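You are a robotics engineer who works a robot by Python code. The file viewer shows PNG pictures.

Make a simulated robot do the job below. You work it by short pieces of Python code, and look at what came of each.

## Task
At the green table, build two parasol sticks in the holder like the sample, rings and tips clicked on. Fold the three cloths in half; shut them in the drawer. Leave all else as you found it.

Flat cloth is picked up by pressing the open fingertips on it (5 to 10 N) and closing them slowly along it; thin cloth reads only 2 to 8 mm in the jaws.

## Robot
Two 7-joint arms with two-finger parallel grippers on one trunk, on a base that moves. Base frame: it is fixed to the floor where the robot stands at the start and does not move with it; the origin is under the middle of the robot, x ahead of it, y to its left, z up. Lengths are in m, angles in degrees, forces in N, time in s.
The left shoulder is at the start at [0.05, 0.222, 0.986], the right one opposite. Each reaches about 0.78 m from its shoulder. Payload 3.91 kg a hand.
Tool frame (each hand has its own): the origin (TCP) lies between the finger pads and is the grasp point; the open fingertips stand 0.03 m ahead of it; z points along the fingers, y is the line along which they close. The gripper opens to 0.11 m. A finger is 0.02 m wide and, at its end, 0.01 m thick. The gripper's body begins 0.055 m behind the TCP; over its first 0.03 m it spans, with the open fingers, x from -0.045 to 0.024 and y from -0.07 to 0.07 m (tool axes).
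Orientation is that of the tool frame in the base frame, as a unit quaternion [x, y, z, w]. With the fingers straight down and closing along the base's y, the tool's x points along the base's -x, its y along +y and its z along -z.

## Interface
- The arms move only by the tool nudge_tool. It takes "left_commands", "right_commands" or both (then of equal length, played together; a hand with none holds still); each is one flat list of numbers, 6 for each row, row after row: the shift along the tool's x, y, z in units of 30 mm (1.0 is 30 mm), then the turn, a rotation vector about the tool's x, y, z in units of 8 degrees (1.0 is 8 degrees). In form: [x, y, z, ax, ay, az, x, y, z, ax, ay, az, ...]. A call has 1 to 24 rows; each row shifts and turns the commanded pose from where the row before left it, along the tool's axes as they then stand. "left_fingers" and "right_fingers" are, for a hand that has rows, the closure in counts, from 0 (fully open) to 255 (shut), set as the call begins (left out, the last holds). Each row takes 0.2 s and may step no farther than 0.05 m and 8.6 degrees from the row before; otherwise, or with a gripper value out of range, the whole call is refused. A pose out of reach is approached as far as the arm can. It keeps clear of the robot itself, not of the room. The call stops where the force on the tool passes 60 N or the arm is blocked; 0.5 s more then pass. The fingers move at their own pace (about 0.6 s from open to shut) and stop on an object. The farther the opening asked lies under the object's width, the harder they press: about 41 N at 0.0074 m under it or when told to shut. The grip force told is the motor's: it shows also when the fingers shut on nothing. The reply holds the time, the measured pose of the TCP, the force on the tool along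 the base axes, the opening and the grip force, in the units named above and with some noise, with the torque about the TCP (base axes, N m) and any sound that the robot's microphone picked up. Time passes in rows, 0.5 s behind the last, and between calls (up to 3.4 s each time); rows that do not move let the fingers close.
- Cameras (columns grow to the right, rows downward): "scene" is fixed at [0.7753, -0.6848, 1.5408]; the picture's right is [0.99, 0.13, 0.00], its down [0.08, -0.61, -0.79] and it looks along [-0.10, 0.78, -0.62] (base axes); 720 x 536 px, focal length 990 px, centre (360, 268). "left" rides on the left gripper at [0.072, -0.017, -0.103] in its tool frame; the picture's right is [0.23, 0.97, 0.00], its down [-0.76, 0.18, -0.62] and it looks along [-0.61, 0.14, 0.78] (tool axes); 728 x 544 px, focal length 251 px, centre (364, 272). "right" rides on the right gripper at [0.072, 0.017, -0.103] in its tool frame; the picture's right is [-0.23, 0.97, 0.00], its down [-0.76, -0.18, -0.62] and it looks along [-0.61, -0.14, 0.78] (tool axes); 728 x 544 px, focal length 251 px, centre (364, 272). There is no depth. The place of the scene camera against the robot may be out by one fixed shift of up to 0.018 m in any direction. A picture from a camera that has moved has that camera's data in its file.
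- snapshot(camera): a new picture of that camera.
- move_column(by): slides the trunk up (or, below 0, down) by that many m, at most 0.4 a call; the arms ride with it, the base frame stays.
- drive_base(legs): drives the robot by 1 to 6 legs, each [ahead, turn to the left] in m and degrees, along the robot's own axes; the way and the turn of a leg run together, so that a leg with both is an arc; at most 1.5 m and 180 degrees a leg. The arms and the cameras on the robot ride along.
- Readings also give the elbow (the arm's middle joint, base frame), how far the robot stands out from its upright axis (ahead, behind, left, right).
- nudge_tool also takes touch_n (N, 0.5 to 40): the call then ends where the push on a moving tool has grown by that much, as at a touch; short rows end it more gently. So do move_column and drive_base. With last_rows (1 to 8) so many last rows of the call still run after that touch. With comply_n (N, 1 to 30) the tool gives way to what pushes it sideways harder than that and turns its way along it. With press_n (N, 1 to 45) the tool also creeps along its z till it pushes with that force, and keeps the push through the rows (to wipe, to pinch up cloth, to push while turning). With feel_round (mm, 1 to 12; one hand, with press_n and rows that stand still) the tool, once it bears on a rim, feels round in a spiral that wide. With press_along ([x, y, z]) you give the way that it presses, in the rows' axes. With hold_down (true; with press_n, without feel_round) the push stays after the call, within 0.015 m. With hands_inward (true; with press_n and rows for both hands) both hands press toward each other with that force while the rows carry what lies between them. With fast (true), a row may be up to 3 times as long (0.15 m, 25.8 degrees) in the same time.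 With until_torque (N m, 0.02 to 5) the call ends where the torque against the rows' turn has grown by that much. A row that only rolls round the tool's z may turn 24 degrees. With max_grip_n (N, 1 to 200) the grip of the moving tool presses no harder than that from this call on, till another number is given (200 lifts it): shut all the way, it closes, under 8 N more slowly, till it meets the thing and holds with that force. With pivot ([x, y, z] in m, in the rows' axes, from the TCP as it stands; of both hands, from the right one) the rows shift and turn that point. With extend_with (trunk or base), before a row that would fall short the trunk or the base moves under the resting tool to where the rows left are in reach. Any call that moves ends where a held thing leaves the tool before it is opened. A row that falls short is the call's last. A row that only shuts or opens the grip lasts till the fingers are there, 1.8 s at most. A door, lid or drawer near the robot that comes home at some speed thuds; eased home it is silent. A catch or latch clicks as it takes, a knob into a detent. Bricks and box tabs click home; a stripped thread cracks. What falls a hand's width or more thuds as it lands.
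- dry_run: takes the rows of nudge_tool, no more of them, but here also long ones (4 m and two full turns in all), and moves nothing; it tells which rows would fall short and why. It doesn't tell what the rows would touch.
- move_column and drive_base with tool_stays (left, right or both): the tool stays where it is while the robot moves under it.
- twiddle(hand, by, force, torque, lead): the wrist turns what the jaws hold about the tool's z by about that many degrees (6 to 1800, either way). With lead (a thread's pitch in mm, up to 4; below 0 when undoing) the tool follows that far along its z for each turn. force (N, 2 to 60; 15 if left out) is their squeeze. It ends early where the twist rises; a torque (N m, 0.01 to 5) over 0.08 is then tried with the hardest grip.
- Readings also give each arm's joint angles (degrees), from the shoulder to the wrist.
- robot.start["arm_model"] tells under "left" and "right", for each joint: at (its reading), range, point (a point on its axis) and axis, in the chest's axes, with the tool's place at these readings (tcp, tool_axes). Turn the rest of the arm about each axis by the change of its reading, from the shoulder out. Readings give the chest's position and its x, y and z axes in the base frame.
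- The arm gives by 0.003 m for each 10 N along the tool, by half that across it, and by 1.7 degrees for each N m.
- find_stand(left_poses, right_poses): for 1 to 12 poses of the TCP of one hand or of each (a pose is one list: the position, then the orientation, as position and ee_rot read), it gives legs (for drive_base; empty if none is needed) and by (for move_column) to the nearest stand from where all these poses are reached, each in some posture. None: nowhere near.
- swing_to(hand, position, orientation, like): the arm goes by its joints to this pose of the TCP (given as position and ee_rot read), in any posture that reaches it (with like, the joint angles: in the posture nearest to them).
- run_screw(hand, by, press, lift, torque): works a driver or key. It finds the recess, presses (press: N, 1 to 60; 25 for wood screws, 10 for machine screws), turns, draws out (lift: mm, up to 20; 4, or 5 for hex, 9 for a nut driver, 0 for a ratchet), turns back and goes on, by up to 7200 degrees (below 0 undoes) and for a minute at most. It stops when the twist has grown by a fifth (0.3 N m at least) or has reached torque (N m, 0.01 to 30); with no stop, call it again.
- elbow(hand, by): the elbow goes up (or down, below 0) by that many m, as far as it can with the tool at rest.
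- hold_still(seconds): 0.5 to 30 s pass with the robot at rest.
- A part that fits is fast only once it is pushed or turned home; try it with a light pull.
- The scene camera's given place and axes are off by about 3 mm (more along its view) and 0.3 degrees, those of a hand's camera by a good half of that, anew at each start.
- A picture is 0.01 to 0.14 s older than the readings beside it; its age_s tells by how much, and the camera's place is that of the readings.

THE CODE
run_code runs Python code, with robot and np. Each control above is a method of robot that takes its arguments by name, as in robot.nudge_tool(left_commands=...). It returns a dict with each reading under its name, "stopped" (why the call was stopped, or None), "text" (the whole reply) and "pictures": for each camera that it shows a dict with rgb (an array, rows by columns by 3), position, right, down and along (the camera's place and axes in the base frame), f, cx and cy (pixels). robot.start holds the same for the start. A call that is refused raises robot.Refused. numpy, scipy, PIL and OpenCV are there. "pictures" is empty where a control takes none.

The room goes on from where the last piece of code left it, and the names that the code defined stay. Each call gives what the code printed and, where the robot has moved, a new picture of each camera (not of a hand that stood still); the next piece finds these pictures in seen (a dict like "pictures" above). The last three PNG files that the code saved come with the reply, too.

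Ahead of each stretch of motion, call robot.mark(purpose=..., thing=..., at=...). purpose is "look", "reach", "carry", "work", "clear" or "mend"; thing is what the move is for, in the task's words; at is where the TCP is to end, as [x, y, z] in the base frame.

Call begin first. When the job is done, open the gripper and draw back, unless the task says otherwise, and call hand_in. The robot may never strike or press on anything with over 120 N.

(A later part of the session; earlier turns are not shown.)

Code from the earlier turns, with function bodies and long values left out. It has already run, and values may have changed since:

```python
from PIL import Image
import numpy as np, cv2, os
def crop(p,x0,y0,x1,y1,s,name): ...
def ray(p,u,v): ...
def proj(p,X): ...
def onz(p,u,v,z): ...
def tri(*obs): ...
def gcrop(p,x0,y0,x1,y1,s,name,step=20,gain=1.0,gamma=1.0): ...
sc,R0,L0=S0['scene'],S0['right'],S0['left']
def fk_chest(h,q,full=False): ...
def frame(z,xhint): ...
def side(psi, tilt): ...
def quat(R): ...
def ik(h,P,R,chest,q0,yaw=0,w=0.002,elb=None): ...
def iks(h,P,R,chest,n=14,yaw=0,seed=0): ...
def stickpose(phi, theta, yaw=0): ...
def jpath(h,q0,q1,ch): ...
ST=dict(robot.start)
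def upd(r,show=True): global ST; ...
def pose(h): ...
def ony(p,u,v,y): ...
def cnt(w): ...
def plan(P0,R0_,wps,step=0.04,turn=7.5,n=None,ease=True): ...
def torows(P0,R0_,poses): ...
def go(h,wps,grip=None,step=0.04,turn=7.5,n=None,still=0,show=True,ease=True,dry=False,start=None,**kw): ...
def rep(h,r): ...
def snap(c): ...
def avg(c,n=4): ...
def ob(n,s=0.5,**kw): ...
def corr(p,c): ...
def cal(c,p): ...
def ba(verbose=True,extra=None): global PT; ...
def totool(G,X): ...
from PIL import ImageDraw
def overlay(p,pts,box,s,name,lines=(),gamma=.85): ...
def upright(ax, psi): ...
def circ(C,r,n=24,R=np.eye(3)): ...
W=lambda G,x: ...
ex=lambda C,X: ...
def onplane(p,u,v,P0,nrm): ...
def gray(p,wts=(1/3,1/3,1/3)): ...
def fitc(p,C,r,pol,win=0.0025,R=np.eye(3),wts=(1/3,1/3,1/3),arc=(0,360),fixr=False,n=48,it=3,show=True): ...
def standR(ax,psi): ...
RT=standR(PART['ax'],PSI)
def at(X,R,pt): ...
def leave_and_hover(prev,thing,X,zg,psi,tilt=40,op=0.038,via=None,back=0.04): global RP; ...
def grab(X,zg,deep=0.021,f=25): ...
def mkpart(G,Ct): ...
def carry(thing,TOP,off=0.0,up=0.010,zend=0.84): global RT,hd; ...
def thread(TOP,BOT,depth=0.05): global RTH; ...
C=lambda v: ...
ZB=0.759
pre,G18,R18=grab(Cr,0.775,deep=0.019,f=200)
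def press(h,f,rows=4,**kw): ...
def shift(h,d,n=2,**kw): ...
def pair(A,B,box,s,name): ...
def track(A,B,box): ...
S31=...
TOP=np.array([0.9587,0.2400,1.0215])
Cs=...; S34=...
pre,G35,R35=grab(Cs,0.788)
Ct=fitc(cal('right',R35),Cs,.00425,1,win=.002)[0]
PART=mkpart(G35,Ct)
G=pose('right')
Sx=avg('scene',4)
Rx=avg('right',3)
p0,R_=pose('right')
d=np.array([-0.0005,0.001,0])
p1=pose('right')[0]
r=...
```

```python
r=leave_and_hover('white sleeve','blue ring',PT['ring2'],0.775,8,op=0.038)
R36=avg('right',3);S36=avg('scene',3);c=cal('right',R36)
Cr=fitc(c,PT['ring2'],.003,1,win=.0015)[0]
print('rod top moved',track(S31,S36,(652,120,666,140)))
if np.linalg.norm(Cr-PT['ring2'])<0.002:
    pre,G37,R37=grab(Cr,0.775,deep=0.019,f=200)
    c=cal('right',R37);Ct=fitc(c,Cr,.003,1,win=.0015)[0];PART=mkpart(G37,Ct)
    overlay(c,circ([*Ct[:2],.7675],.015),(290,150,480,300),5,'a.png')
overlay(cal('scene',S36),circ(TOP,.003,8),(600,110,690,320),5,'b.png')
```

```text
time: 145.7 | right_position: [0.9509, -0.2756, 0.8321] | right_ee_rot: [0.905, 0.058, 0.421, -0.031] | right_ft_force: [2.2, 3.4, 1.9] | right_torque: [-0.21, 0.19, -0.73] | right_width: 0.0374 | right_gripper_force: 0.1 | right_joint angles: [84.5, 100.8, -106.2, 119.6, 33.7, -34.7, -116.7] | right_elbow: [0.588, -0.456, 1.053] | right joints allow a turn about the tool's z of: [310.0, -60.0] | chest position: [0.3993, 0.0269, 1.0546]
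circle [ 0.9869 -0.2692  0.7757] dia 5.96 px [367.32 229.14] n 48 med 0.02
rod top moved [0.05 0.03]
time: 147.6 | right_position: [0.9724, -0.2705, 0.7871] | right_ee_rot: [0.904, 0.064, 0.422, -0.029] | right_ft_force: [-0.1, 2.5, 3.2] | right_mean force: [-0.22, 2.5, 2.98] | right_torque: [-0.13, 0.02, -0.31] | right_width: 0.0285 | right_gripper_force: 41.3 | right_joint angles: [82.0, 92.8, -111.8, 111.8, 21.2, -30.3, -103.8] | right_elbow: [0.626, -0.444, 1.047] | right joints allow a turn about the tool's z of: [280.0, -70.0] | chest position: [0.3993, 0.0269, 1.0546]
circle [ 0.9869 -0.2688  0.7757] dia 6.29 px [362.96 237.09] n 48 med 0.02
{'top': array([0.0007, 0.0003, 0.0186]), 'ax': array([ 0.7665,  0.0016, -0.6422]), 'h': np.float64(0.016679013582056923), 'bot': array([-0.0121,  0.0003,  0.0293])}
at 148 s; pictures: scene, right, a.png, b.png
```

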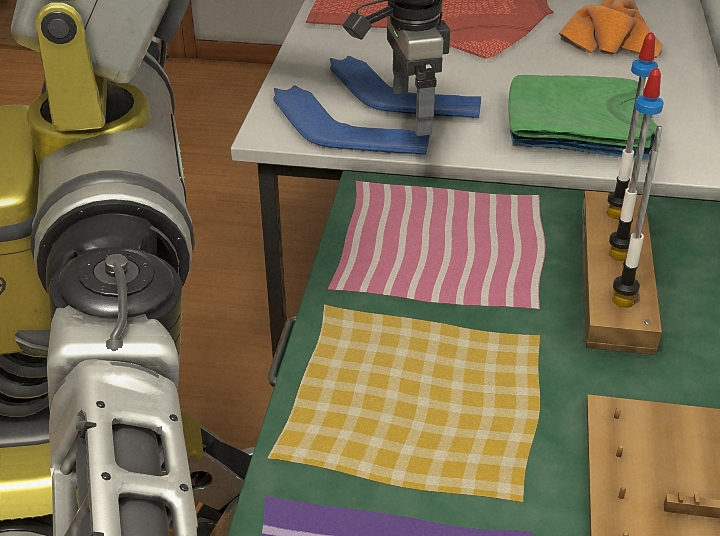

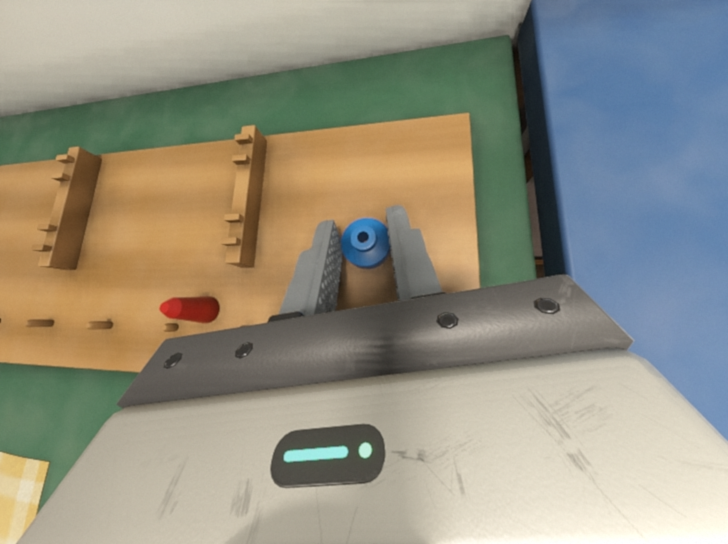

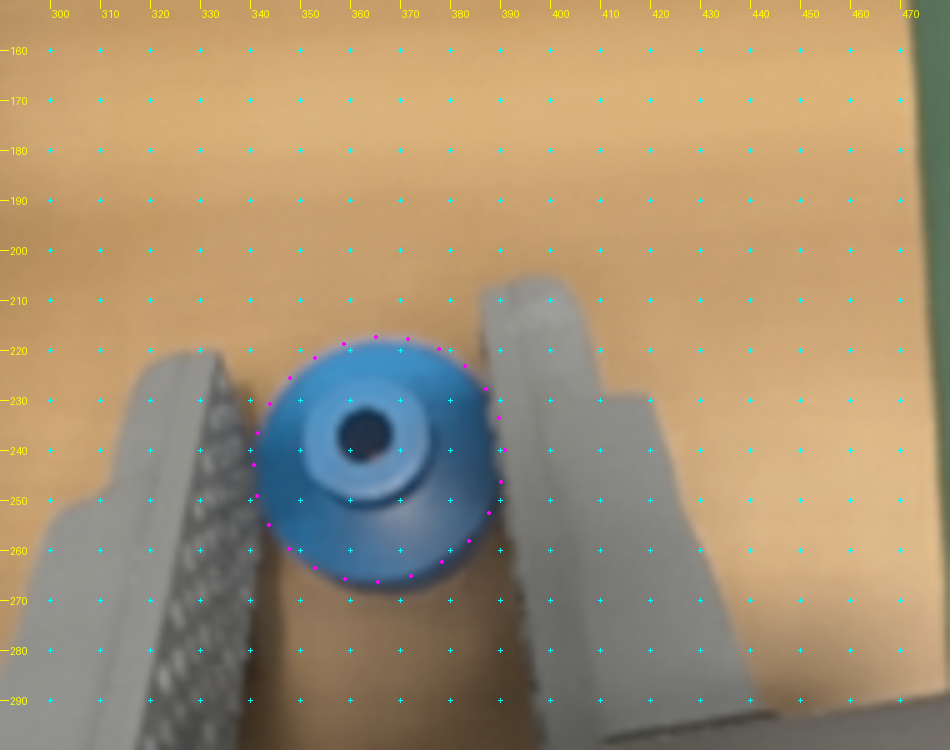

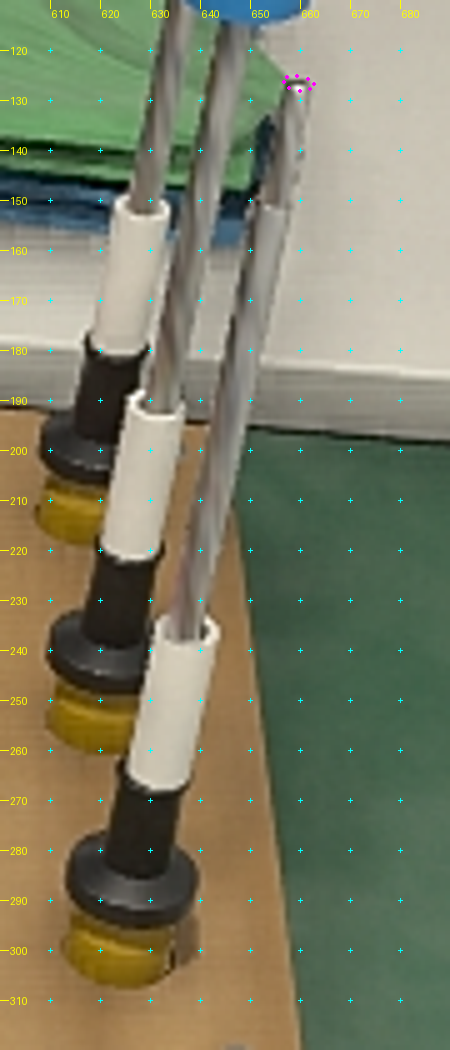

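```python
r=carry('blue ring',TOP,up=0.007,zend=0.993)
G=pose('right');A=fitc(cal('right',avg('right',2)),W(G,PART['top']),.003,1,win=.0015)[0]
print(W(G,PART['bot']),A-W(G,PART['top']))
if np.linalg.norm(A-W(G,PART['top']))<0.0007:
    r=go('right',[(at(TOP+[0,0,0.003],RT,PART['bot']),RT),(at(TOP+[0,0,-0.032],RT,PART['bot']),RT)],step=0.003,touch_n=6,ease=False)
G38=pose('right');print(W(G38,PART['bot']))
gcrop(avg('right',2),320,170,420,280,8,'a.png',step=10)
gcrop(avg('scene',2),620,90,700,170,10,'b.png',step=10)
```

```text
time: 151.6 | right_position: [0.9442, 0.2343, 1.0553] | right_ee_rot: [0.883, 0.198, 0.415, -0.092] | right_ft_force: [-1.0, 1.6, 2.2] | right_torque: [-0.39, 0.0, -0.43] | right_width: 0.0285 | right_gripper_force: 40.9 | right_joint angles: [103.4, 12.7, -84.4, 84.1, 55.9, -79.8, -112.0] | right_elbow: [0.807, -0.111, 1.124] | right joints allow a turn about the tool's z of: [330.0, -70.0] | chest position: [0.3995, 0.0267, 1.0539]
circle [0.9575 0.2402 1.044 ] dia 6.37 px [362.88 237.01] n 48 med 0.03
[0.9577 0.2403 1.0273] [-0.0001 -0.      0.    ]
time: 154.9 | right_position: [0.945, 0.2342, 1.0224] | right_ee_rot: [0.884, 0.197, 0.413, -0.092] | right_ft_force: [0.8, 1.8, 4.6] | right_torque: [-0.15, 0.04, -0.33] | right_width: 0.0285 | right_gripper_force: 41.2 | right_joint angles: [101.0, 13.6, -87.4, 86.4, 53.5, -77.4, -108.7] | right_elbow: [0.81, -0.115, 1.112] | right joints allow a turn about the tool's z of: [310.0, -70.0] | chest position: [0.3993, 0.0269, 1.0552] | stopped in row 13 (right hand): the force on the tool changed by as much as was asked; the commanded pose now lies on the row's line, as far along as the tool got
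STOPPED stopped in row 13 (right hand): the force on the tool changed by as much as was asked; the commanded pose now lies on the row's line, as far along as the tool got
[0.9584 0.2402 0.9943]
at 155 s; pictures: scene, right, a.png, b.png
```

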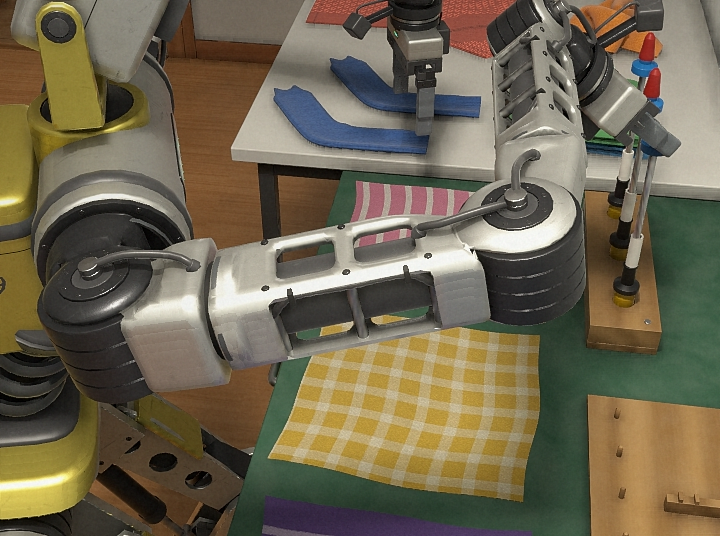

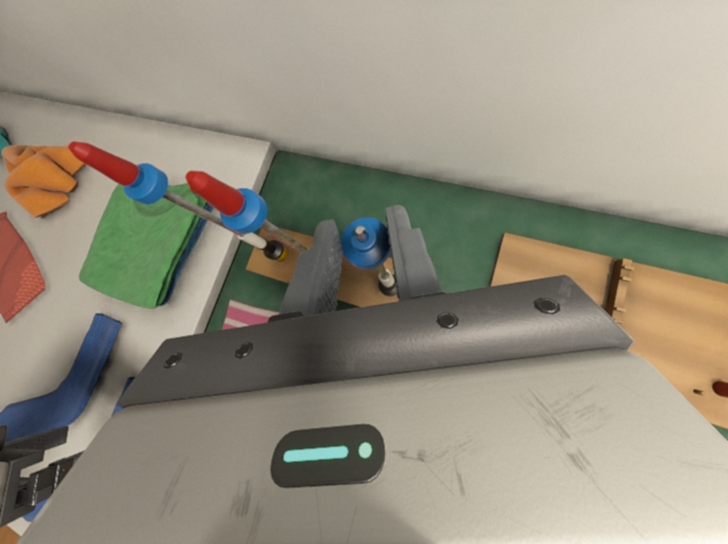

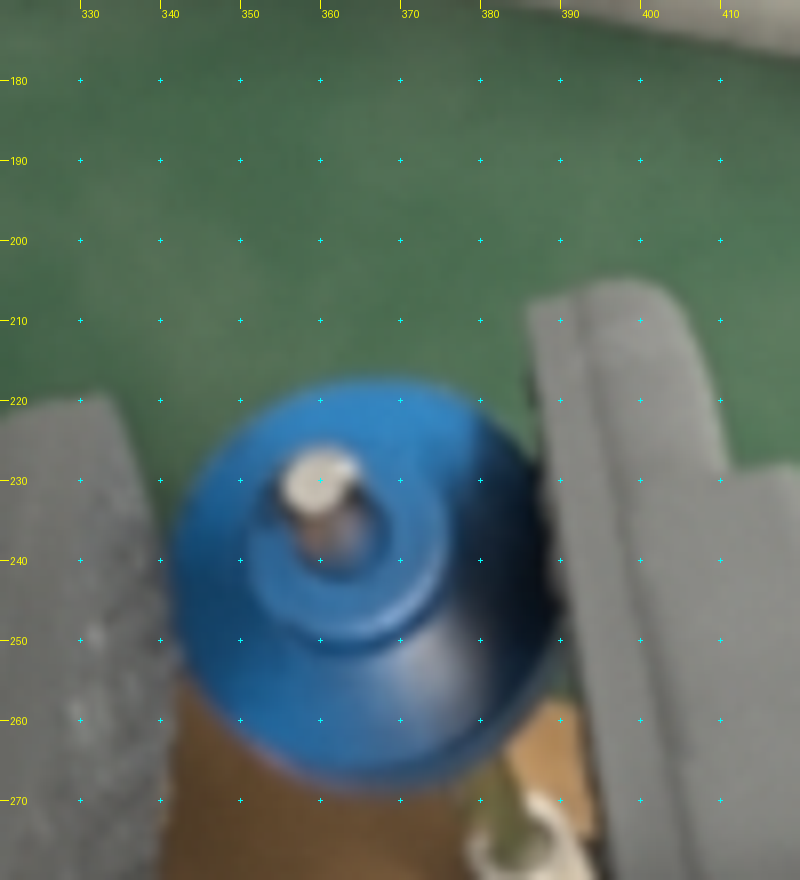

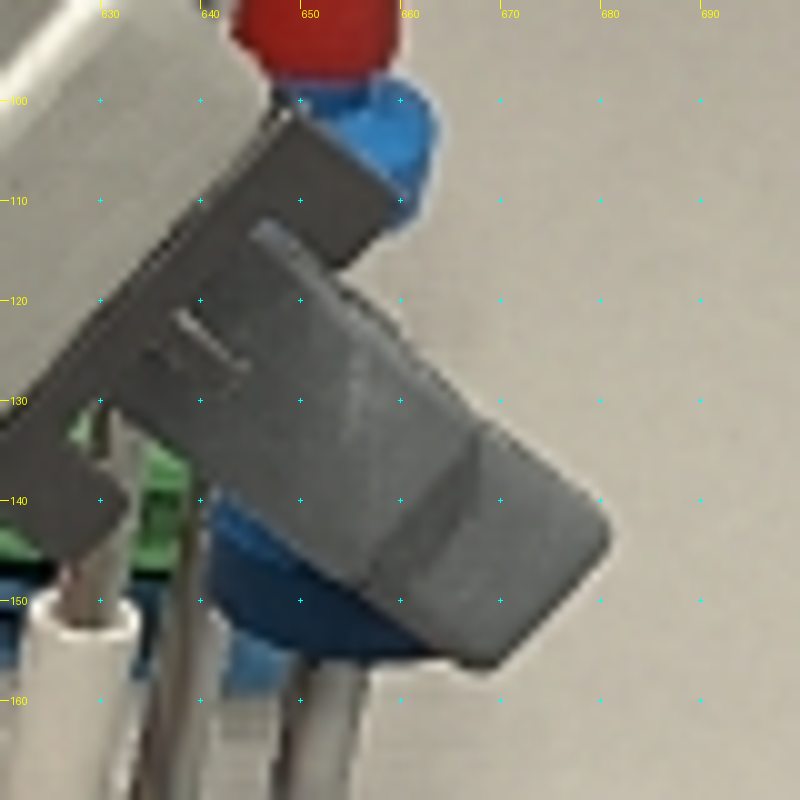

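```python
robot.mark(purpose='work',thing='blue ring',at=list(G38[0]-[0,0,.002]))
r=press('right',38,rows=6)
G39=pose('right');print(W(G39,PART['bot']))
gcrop(avg('scene',2),620,90,700,170,10,'b.png',step=10)
```

```text
time: 156.6 | right_position: [0.9429, 0.2338, 1.0175] | right_ee_rot: [0.877, 0.195, 0.429, -0.096] | right_ft_force: [1.0, 4.1, 33.0] | right_mean force: [1.28, 2.38, 24.8] | right_torque: [-0.39, -0.32, -0.71] | right_width: 0.0285 | right_gripper_force: 40.9 | right_joint angles: [99.9, 14.1, -88.1, 88.0, 50.3, -76.8, -106.7] | right_elbow: [0.812, -0.116, 1.106] | right joints allow a turn about the tool's z of: [300.0, -70.0] | chest position: [0.3972, 0.0261, 1.0553] | heard: snap
[0.9572 0.2402 0.99  ]
at 157 s; pictures: scene, right, b.png
```

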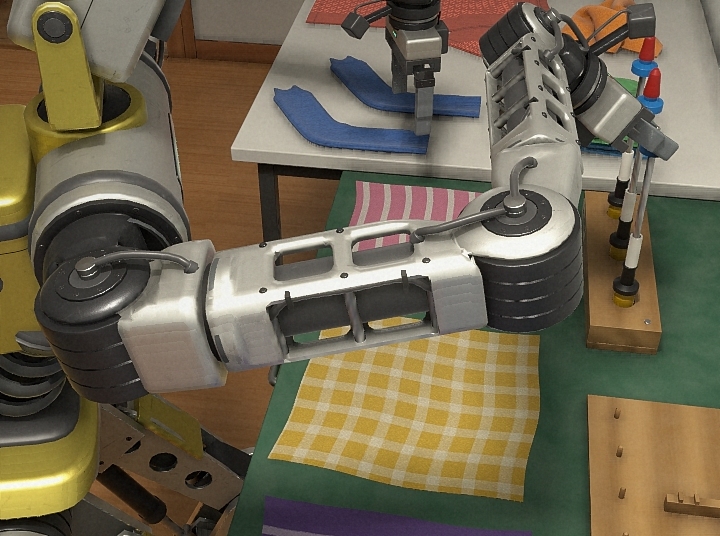

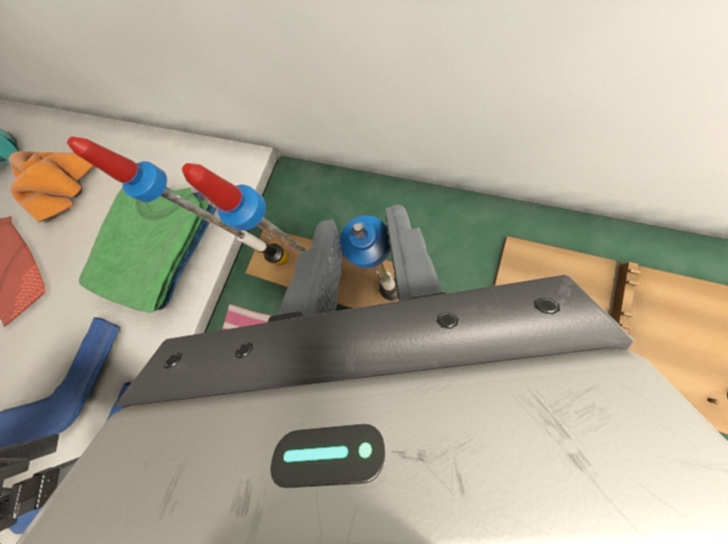

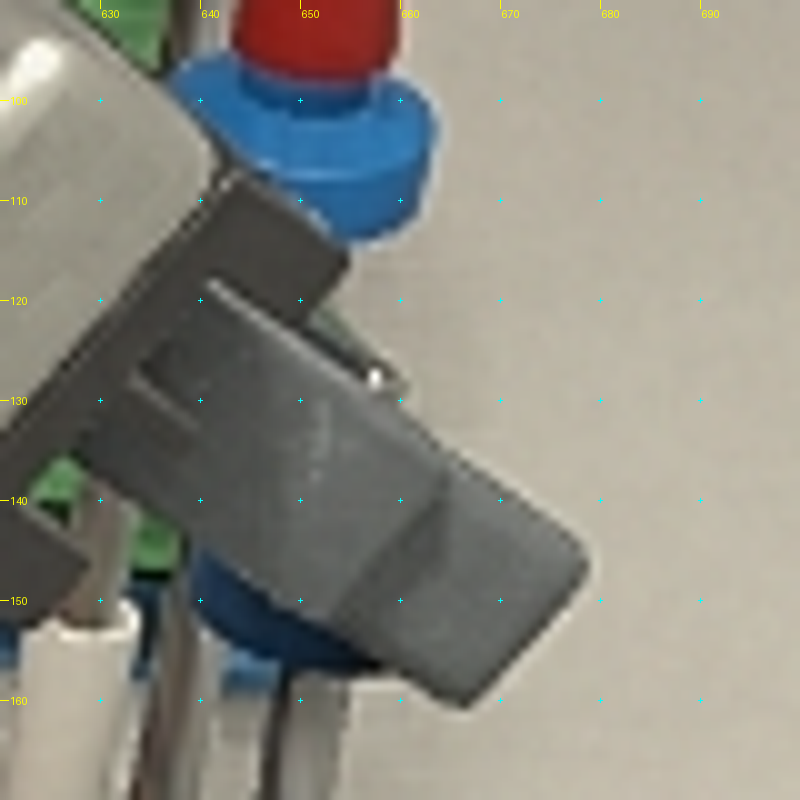

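```python
r=shift('right',[0,0,0.023],n=4)
dz=(pose('right')[0]-G39[0])[2]
Sb=avg('scene',2);t=track(S36,Sb,(612,276,642,298));print(dz,'runner',t)
if t[1]<-0.7:
    shift('right',[0,0,t[1]/0.66*0.001-0.0004],n=1)
    TIP2=np.array([*PT['tip2'][:2],0.7904])
    r=leave_and_hover('blue ring','red tip',TIP2,0.779,5,op=0.038,back=0.045)
    R40=avg('right',3);S40=avg('scene',4);c=cal('right',R40)
    Ctp=fitc(c,TIP2,.003,-1,win=.0014,wts=(0,1,0))[0]
    print('rod top moved',track(S31,S40,(653,121,666,132)))
    overlay(c,circ([*Ctp[:2],ZB],.0083,16)+circ(Ctp,.003,8),(320,190,420,280),9,'a.png')
    overlay(cal('scene',S40),circ(TOP,.003,8),(625,60,690,170),9,'b.png')
```

```text
time: 157.8 | right_position: [0.9459, 0.2349, 1.0202] | right_ee_rot: [0.886, 0.199, 0.41, -0.089] | right_ft_force: [-0.3, 2.5, 3.3] | right_torque: [-0.23, 0.09, -0.47] | right_width: 0.0285 | right_gripper_force: 40.8 | right_joint angles: [100.7, 13.3, -87.3, 85.7, 53.6, -77.6, -109.4] | right_elbow: [0.81, -0.113, 1.11] | right joints allow a turn about the tool's z of: [310.0, -70.0] | chest position: [0.3993, 0.0269, 1.0551]
0.0026999999999999247 runner [ 0.02 -1.27]
time: 158.2 | right_position: [0.9461, 0.2351, 1.0184] | right_ee_rot: [0.886, 0.199, 0.41, -0.089] | right_ft_force: [1.1, 2.0, 4.2] | right_torque: [-0.2, 0.32, -0.39] | right_width: 0.0285 | right_gripper_force: 40.4 | right_joint angles: [100.5, 13.3, -87.4, 85.8, 53.4, -77.4, -109.3] | right_elbow: [0.811, -0.113, 1.11] | right joints allow a turn about the tool's z of: [310.0, -70.0] | chest position: [0.3994, 0.0269, 1.0552]
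time: 162.2 | right_position: [0.9136, -0.1647, 0.8368] | right_ee_rot: [0.905, 0.039, 0.423, -0.021] | right_ft_force: [1.8, 2.5, 1.2] | right_torque: [-0.23, 0.11, -0.45] | right_width: 0.0382 | right_gripper_force: 0.1 | right_joint angles: [78.8, 86.3, -102.1, 134.1, 20.0, -60.8, -92.9] | right_elbow: [0.657, -0.43, 1.044] | right joints allow a turn about the tool's z of: [260.0, -80.0] | chest position: [0.3993, 0.027, 1.0554]
circle [ 0.9485 -0.1609  0.7904] dia 5.86 px [366.58 226.17] n 40 med 0.06
rod top moved [-0.25 -0.04]
at 162 s; pictures: scene, right, a.png, b.png
```

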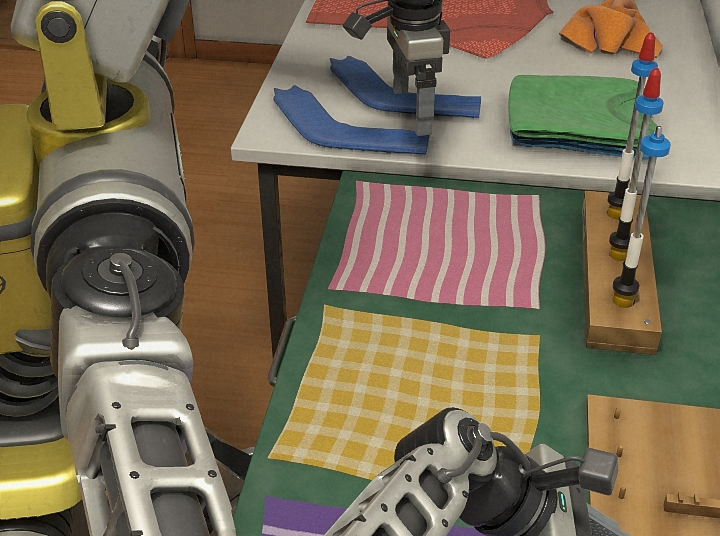

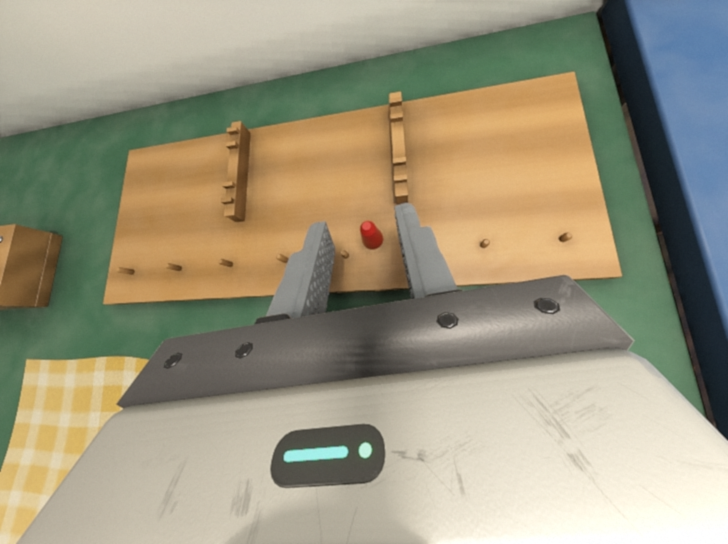

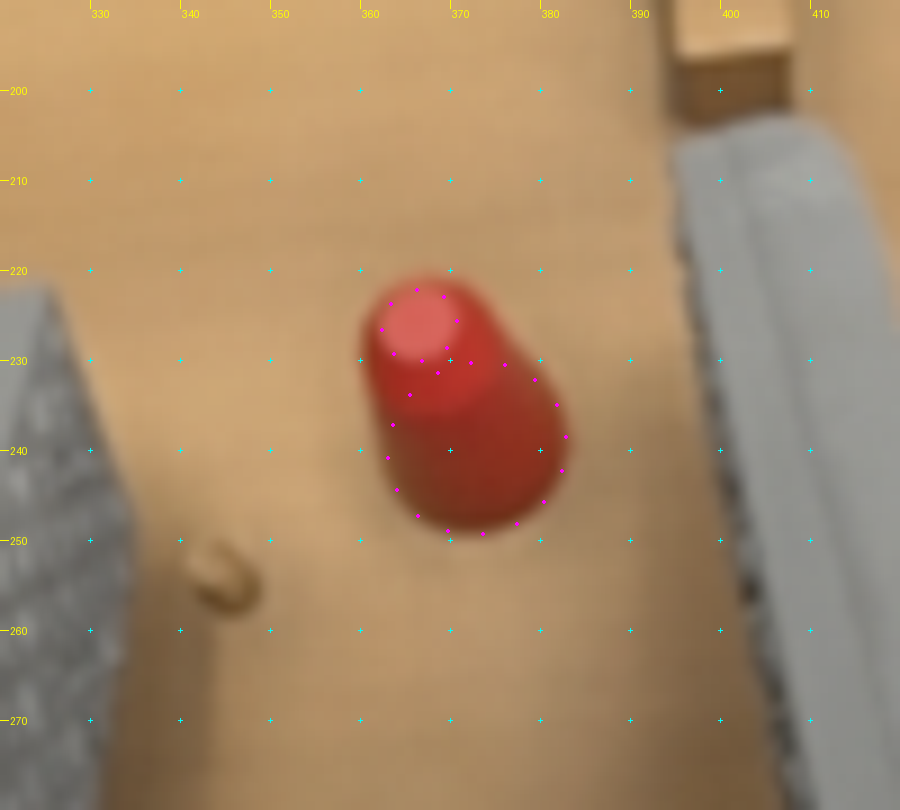

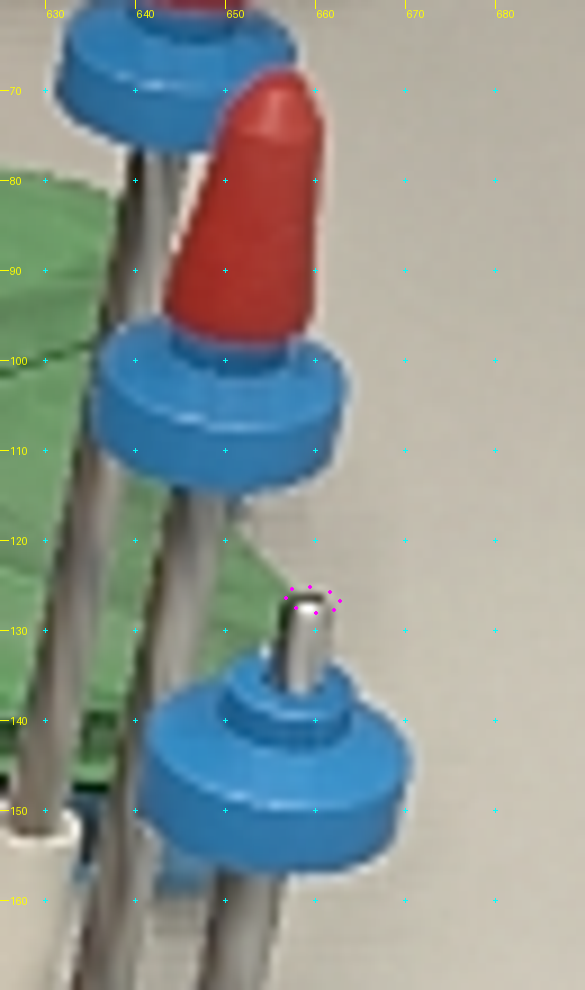

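```python
TOP=np.array([0.9584,0.2401,1.0215])
pre,G41,R41=grab(Ctp,0.779,deep=0.019,f=200)
c=cal('right',R41);Ct=fitc(c,Ctp,.003,-1,win=.0014,wts=(0,1,0))[0];PART=mkpart(G41,Ct)
if 0.012<ST['right_width']<0.017 and abs(PART['top'][1])<0.0012 and np.linalg.norm(Ct-Ctp)<0.0015:
    r=carry('red tip',TOP,up=0.007,zend=1.01)
    G=pose('right');A=fitc(cal('right',avg('right',2)),W(G,PART['top']),.003,-1,win=.0014,wts=(0,1,0))[0]
    print(W(G,PART['bot']),A-W(G,PART['top']))
    if np.linalg.norm(A-W(G,PART['top']))<0.0007:
        r=go('right',[(at(TOP+[0,0,0.003],RT,PART['bot']),RT),(at(TOP+[0,0,-0.016],RT,PART['bot']),RT)],step=0.003,touch_n=6,ease=False)
G42=pose('right');print(W(G42,PART['bot']))
gcrop(avg('right',2),320,170,420,280,8,'a.png',step=10)
gcrop(avg('scene',2),620,90,700,170,10,'b.png',step=10)
```

```text
time: 164.0 | right_position: [0.9338, -0.1616, 0.7918] | right_ee_rot: [0.905, 0.037, 0.423, -0.015] | right_ft_force: [1.6, 1.3, 3.1] | right_mean force: [1.42, 1.23, 2.91] | right_torque: [-0.21, 0.15, -0.33] | right_width: 0.014 | right_gripper_force: 41.2 | right_joint angles: [73.5, 80.0, -104.3, 125.9, 12.5, -57.9, -86.6] | right_elbow: [0.683, -0.415, 1.03] | right joints allow a turn about the tool's z of: [260.0, -90.0] | chest position: [0.3993, 0.0269, 1.0554]
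circle [ 0.9488 -0.1609  0.7904] dia 6.09 px [359.75 230.48] n 41 med 0.04
{'top': array([0.0085, 0.0005, 0.0124]), 'ax': array([ 0.7671,  0.0042, -0.6415]), 'h': np.float64(0.031399999999999983), 'bot': array([-0.0155,  0.0004,  0.0325])}
time: 167.5 | right_position: [0.9437, 0.2338, 1.0623] | right_ee_rot: [0.884, 0.198, 0.413, -0.094] | right_ft_force: [2.2, 3.0, 3.9] | right_torque: [-0.4, 0.32, -0.44] | right_width: 0.014 | right_gripper_force: 41.3 | right_joint angles: [104.9, 13.0, -85.3, 83.9, 57.7, -79.0, -112.0] | right_elbow: [0.805, -0.113, 1.133] | right joints allow a turn about the tool's z of: [330.0, -60.0] | chest position: [0.3992, 0.027, 1.0555]
circle [0.9574 0.2395 1.0609] dia 6.08 px [359.65 230.32] n 36 med 0.04
[0.9574 0.24   1.0295] [-0.     -0.0002  0.    ]
time: 169.6 | right_position: [0.9449, 0.2338, 1.0486] | right_ee_rot: [0.885, 0.196, 0.413, -0.088] | right_ft_force: [1.5, 2.1, 2.0] | right_torque: [-0.38, 0.09, -0.28] | right_width: 0.014 | right_gripper_force: 40.8 | right_joint angles: [104.4, 13.0, -87.3, 84.5, 56.9, -78.2, -110.3] | right_elbow: [0.806, -0.112, 1.13] | right joints allow a turn about the tool's z of: [330.0, -70.0] | chest position: [0.3992, 0.0269, 1.0561] | stopped in row 8 (right hand): the force on the tool changed by as much as was asked; the commanded pose now lies on the row's line, as far along as the tool got
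STOPPED stopped in row 8 (right hand): the force on the tool changed by as much as was asked; the commanded pose now lies on the row's line, as far along as the tool got
[0.9587 0.2395 1.0158]
at 170 s; pictures: scene, right, a.png, b.png
```

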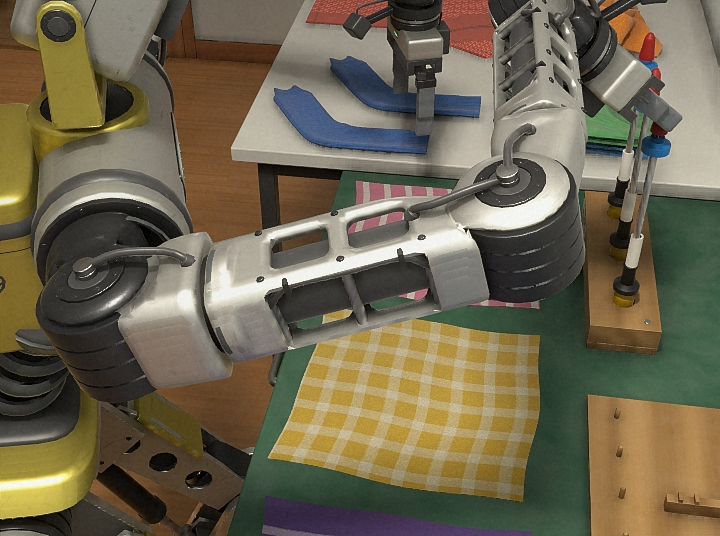

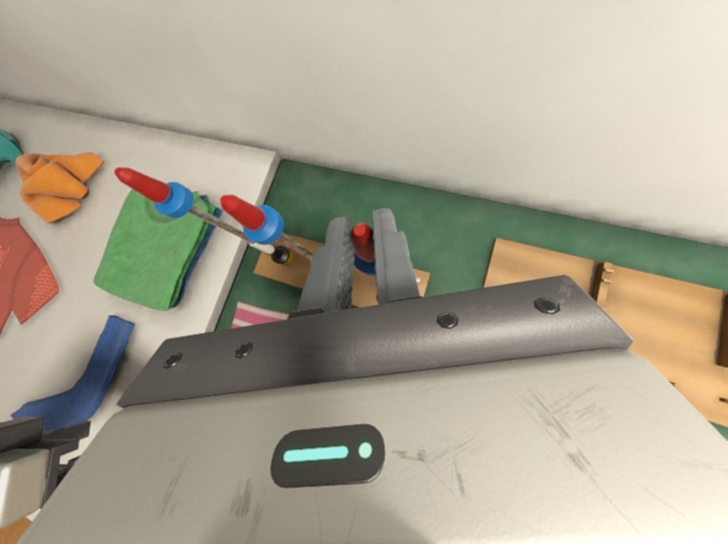

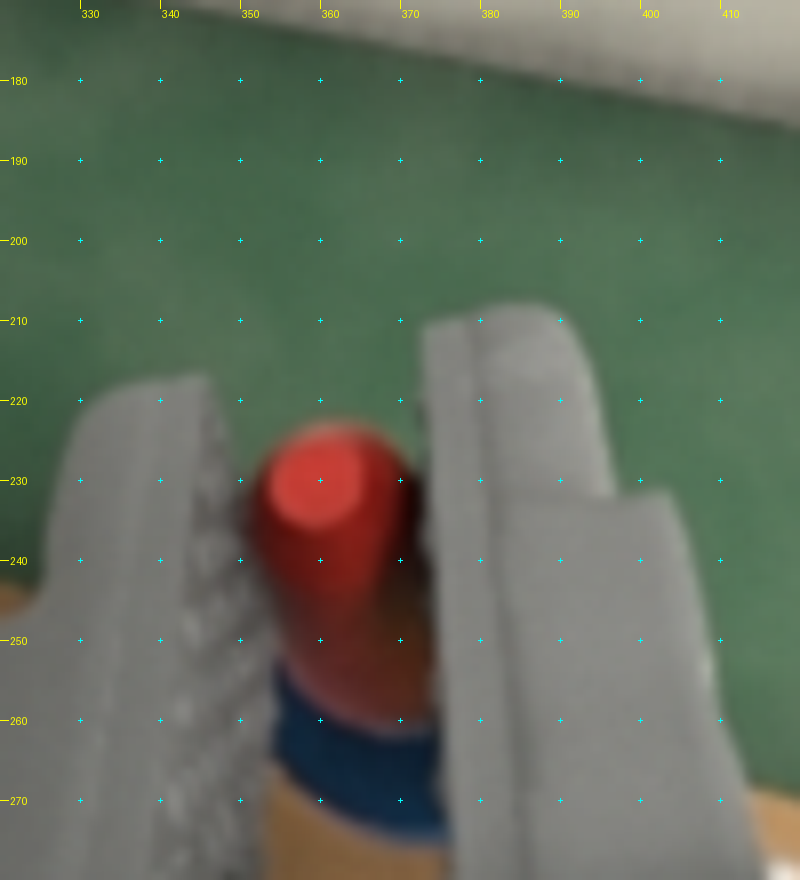

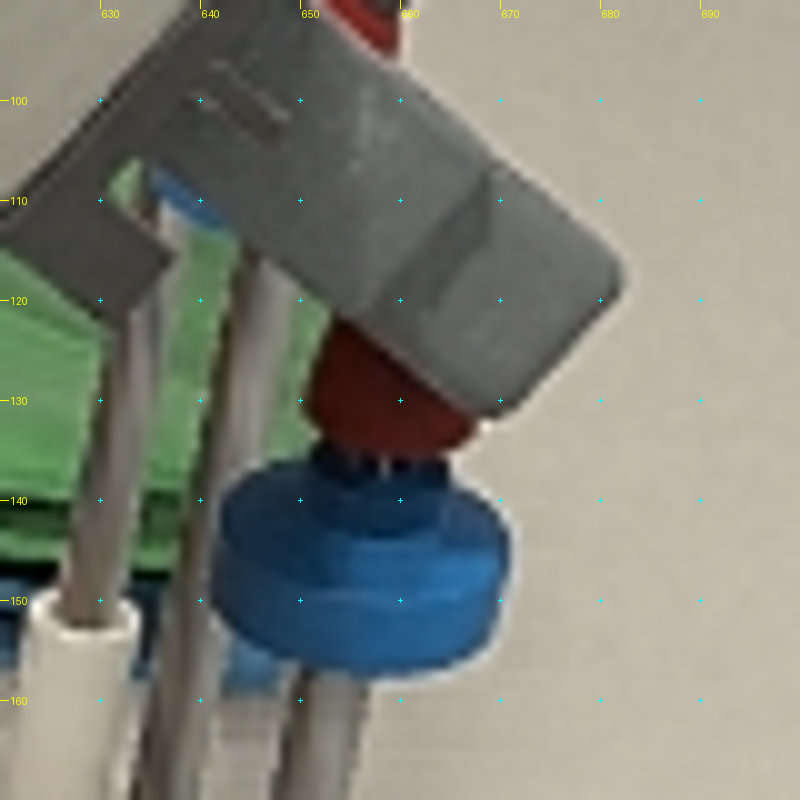

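```python
robot.mark(purpose='work',thing='red tip',at=list(G42[0]-[0,0,.006]))
r=press('right',34,rows=7)
G43=pose('right');print(W(G43,PART['bot']))
gcrop(avg('scene',2),620,90,700,170,10,'b.png',step=10)
if 'snap' in r['text']:
    F=ST['right_ft_force'][2]
    r=shift('right',[0,0,(F-2)*0.00064+0.0033],n=4)
    dz=(pose('right')[0]-G43[0])[2]
    Sb=avg('scene',2);t=track(S40,Sb,(612,276,642,298));print(dz,'runner',t)
```

```text
time: 171.5 | right_position: [0.9429, 0.2339, 1.0418] | right_ee_rot: [0.876, 0.192, 0.432, -0.096] | right_ft_force: [1.1, 2.0, 32.9] | right_mean force: [1.13, 1.6, 22.9] | right_torque: [0.01, -0.22, -0.41] | right_width: 0.014 | right_gripper_force: 41.2 | right_joint angles: [103.1, 13.7, -88.1, 86.9, 53.1, -77.0, -107.4] | right_elbow: [0.808, -0.116, 1.124] | right joints allow a turn about the tool's z of: [320.0, -70.0] | chest position: [0.3972, 0.0261, 1.0564] | heard: snap
[0.9579 0.2405 1.0097]
time: 172.8 | right_position: [0.9463, 0.2345, 1.0449] | right_ee_rot: [0.884, 0.196, 0.414, -0.089] | right_ft_force: [-0.3, 3.0, 1.0] | right_torque: [-0.22, -0.33, -0.39] | right_width: 0.014 | right_gripper_force: 41.6 | right_joint angles: [103.8, 12.9, -87.3, 84.4, 56.3, -78.0, -110.3] | right_elbow: [0.807, -0.112, 1.127] | right joints allow a turn about the tool's z of: [330.0, -70.0] | chest position: [0.3993, 0.0269, 1.0561]
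0.0030999999999998806 runner [ 0.54 -1.03]
at 173 s; pictures: scene, right, b.png
```

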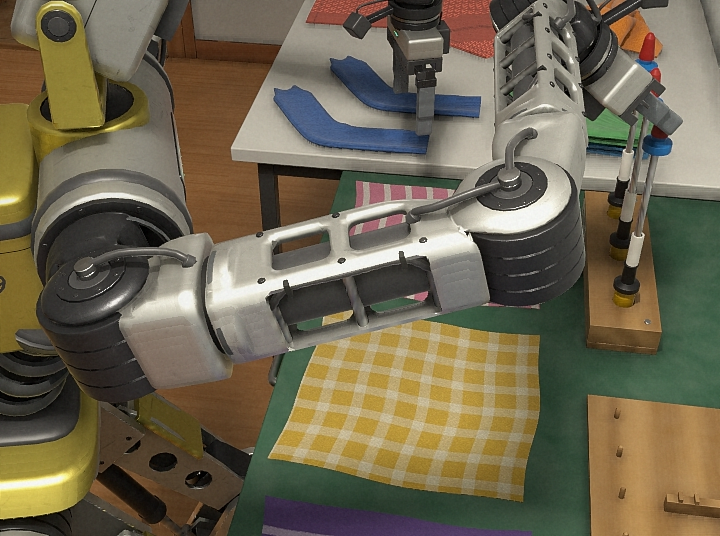

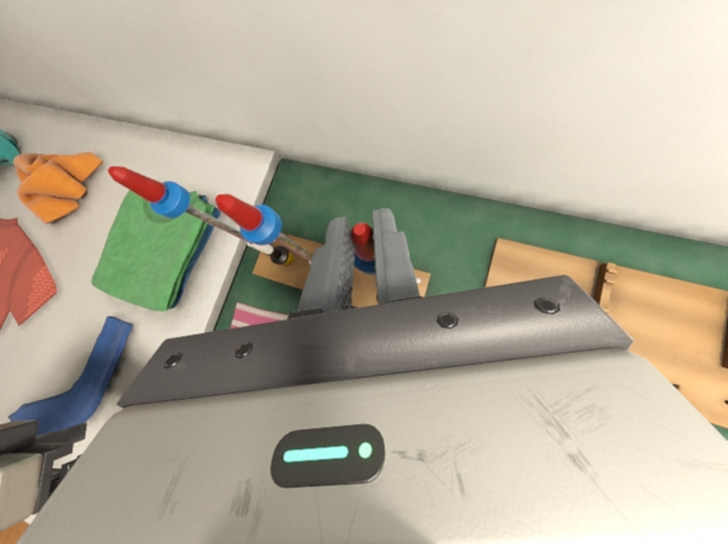

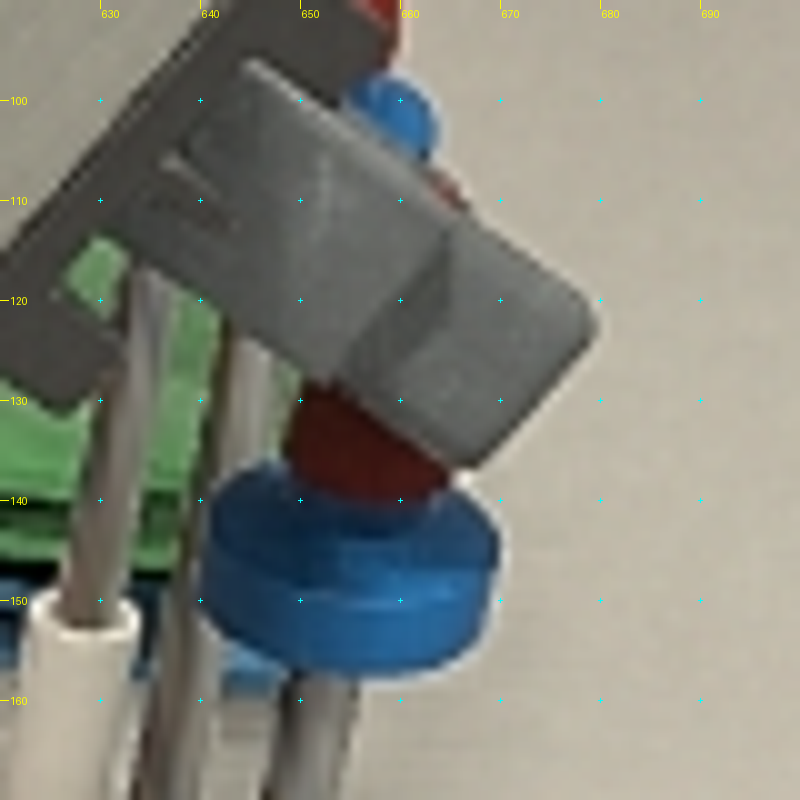

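```python
Sx=avg('scene',3);scc=cal('scene',Sx)
gcrop(Sx,0,330,300,536,4.5,'a.png',step=20,gamma=.6)
yaw=np.radians(19.9);fw=np.array([np.cos(yaw),np.sin(yaw),0]);lf=np.array([-np.sin(yaw),np.cos(yaw),0]);B0=np.array([0.3993,0.0269,0])
for uv in[(100,440),(165,400),(205,430),(250,460),(240,490),(160,462),(197,478),(95,470),(160,520)]:
    print(uv,[(round(float((X-B0)@fw),3),round(float(X[2]),3)) for X in(onplane(scc,*uv,B0+lf*o,lf) for o in(-0.08,0,0.08))])
ZT=0.7522
print('yellow',[onz(scc,*uv,ZT)[:2].round(3) for uv in[(324.5,305),(540,335.3),(523.3,501.3),(268,458)]])
print('purple',onz(scc,265.5,496,ZT),onz(C('R1'),360.5,179,ZT),onz(C('R1'),570,205,ZT))
print('table edge',[onz(scc,*uv,ZT)[:2].round(3) for uv in[(343,171),(298,311),(272,395),(229,535)]])
gcrop(R0,0,0,728,544,2,'b.png',step=40,gamma=.7)
```

```text
(100, 440) [(-0.005, 0.789), (-0.017, 0.706), (-0.03, 0.623)]
(165, 400) [(0.065, 0.831), (0.06, 0.752), (0.055, 0.673)]
(205, 430) [(0.099, 0.779), (0.098, 0.695), (0.097, 0.61)]
(250, 460) [(0.141, 0.723), (0.145, 0.632), (0.149, 0.541)]
(240, 490) [(0.127, 0.677), (0.129, 0.581), (0.132, 0.485)]
(160, 462) [(0.049, 0.743), (0.042, 0.654), (0.036, 0.566)]
(197, 478) [(0.083, 0.708), (0.081, 0.616), (0.078, 0.524)]
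(95, 470) [(-0.017, 0.747), (-0.031, 0.659), (-0.044, 0.571)]
(160, 520) [(0.037, 0.65), (0.029, 0.552), (0.022, 0.453)]
yellow [array([0.604, 0.229]), array([0.865, 0.207]), array([ 0.846, -0.042]), array([ 0.585, -0.02 ])]
purple [ 0.5925 -0.0687  0.7522] [ 0.8551 -0.0758  0.7522] [ 0.5919 -0.0697  0.7522]
table edge [array([0.583, 0.534]), array([0.574, 0.214]), array([0.571, 0.07 ]), array([ 0.567, -0.119])]
at 173 s; pictures: a.png, b.png
```

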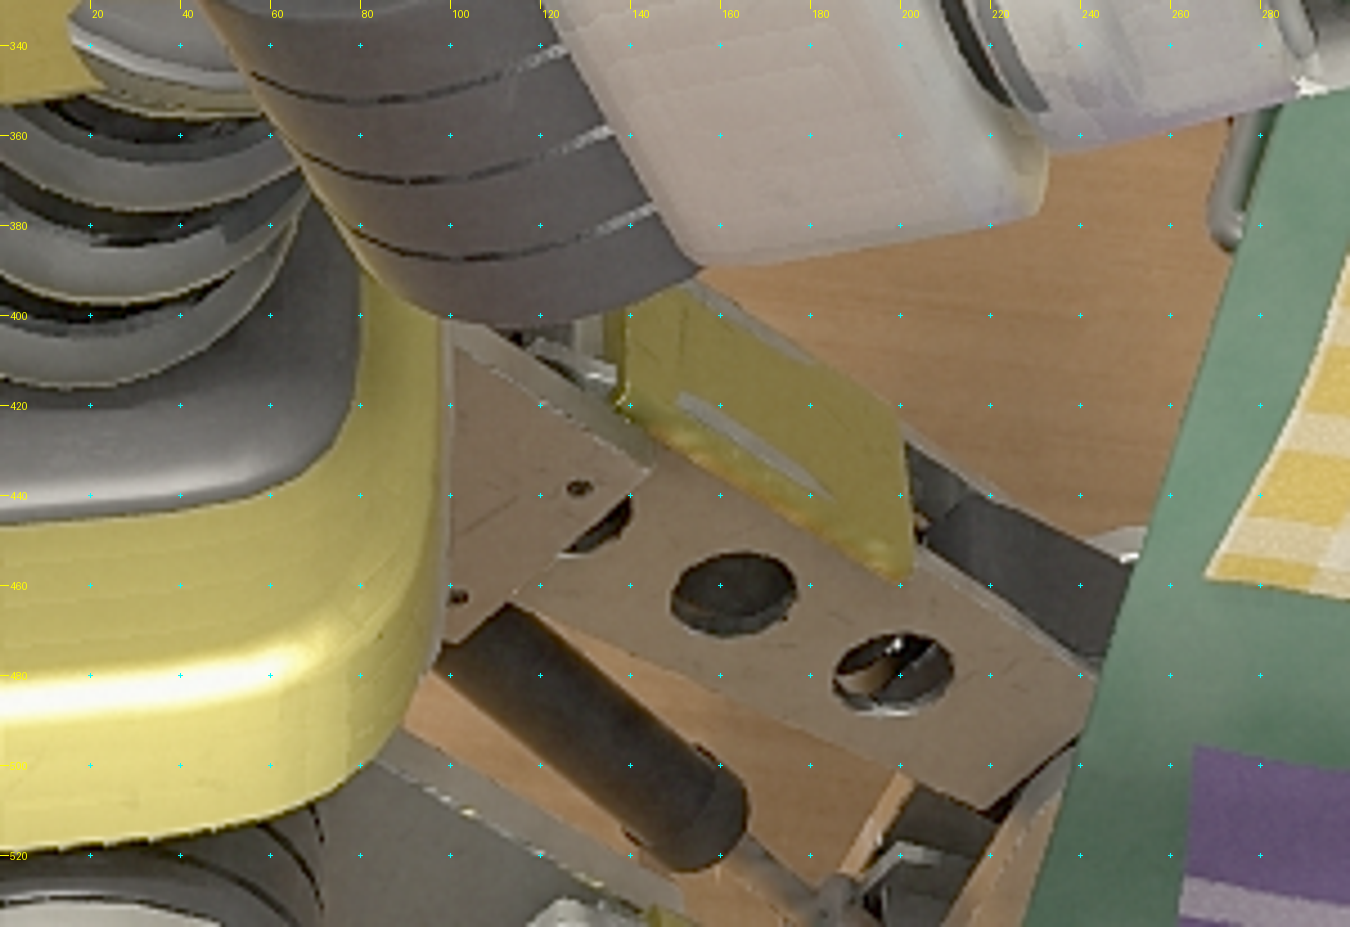

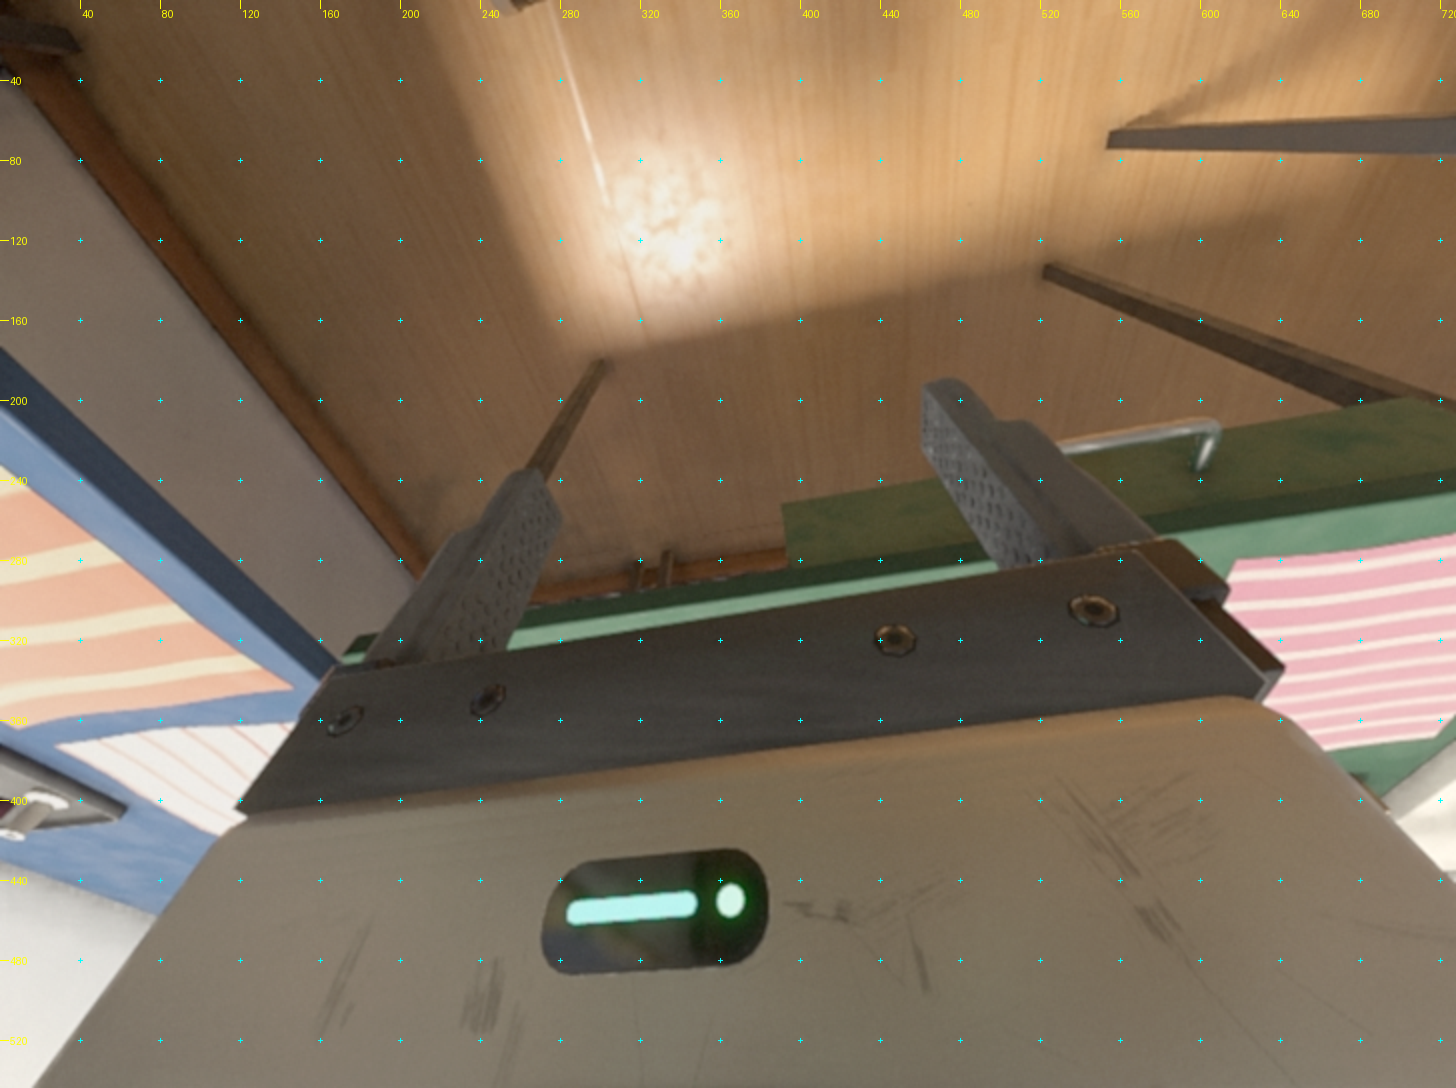

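```python
print(pose('right')[0],ST['right_width'],pose('left')[0])
def topview(cam,x0=0.55,x1=0.92,y0=-0.38,y1=0.56,z=0.7522,res=0.001):
    xs=np.arange(x1,x0,-res);ys=np.arange(y1,y0,-res);X,Y=np.meshgrid(xs,ys,indexing='ij')
    d=np.stack([X,Y,np.full_like(X,z)],-1)-cam['position'];w=d@cam['along'];w=np.where(w>1e-3,w,np.nan)
    u=np.nan_to_num(cam['cx']+cam['f']*(d@cam['right'])/w-.5,nan=-9);v=np.nan_to_num(cam['cy']+cam['f']*(d@cam['down'])/w-.5,nan=-9)
    im=Image.fromarray(cv2.remap(cam['rgb'],u.astype(np.float32),v.astype(np.float32),cv2.INTER_CUBIC));dr=ImageDraw.Draw(im)
    for x in np.arange(np.ceil(x0/.05)*.05,x1,.05):
        dr.text((2,(x1-x)/res-5),'%.2f'%x,fill=(255,255,0))
        for y in np.arange(np.ceil(y0/.05)*.05,y1,.05):
            U,Vv=(y1-y)/res,(x1-x)/res;dr.line([(U-2,Vv),(U+2,Vv)],fill=(0,255,255));dr.line([(U,Vv-2),(U,Vv+2)],fill=(0,255,255))
    for y in np.arange(np.ceil(y0/.05)*.05,y1,.05):dr.text(((y1-y)/res-12,2),'%.2f'%y,fill=(255,255,0))
    return im
topview(cal('scene',sc),y0=-0.12,res=0.0005).save('a.png')
topview(C('R1'),y1=0.0,res=0.0005).save('b.png')
topview(cal('right',R18),y1=0.0,res=0.0005).save('c.png')
```

```text
[0.9463 0.2345 1.0449] 0.014 [0.6822 0.5226 0.8921]
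at 173 s; pictures: a.png, b.png, c.png
```

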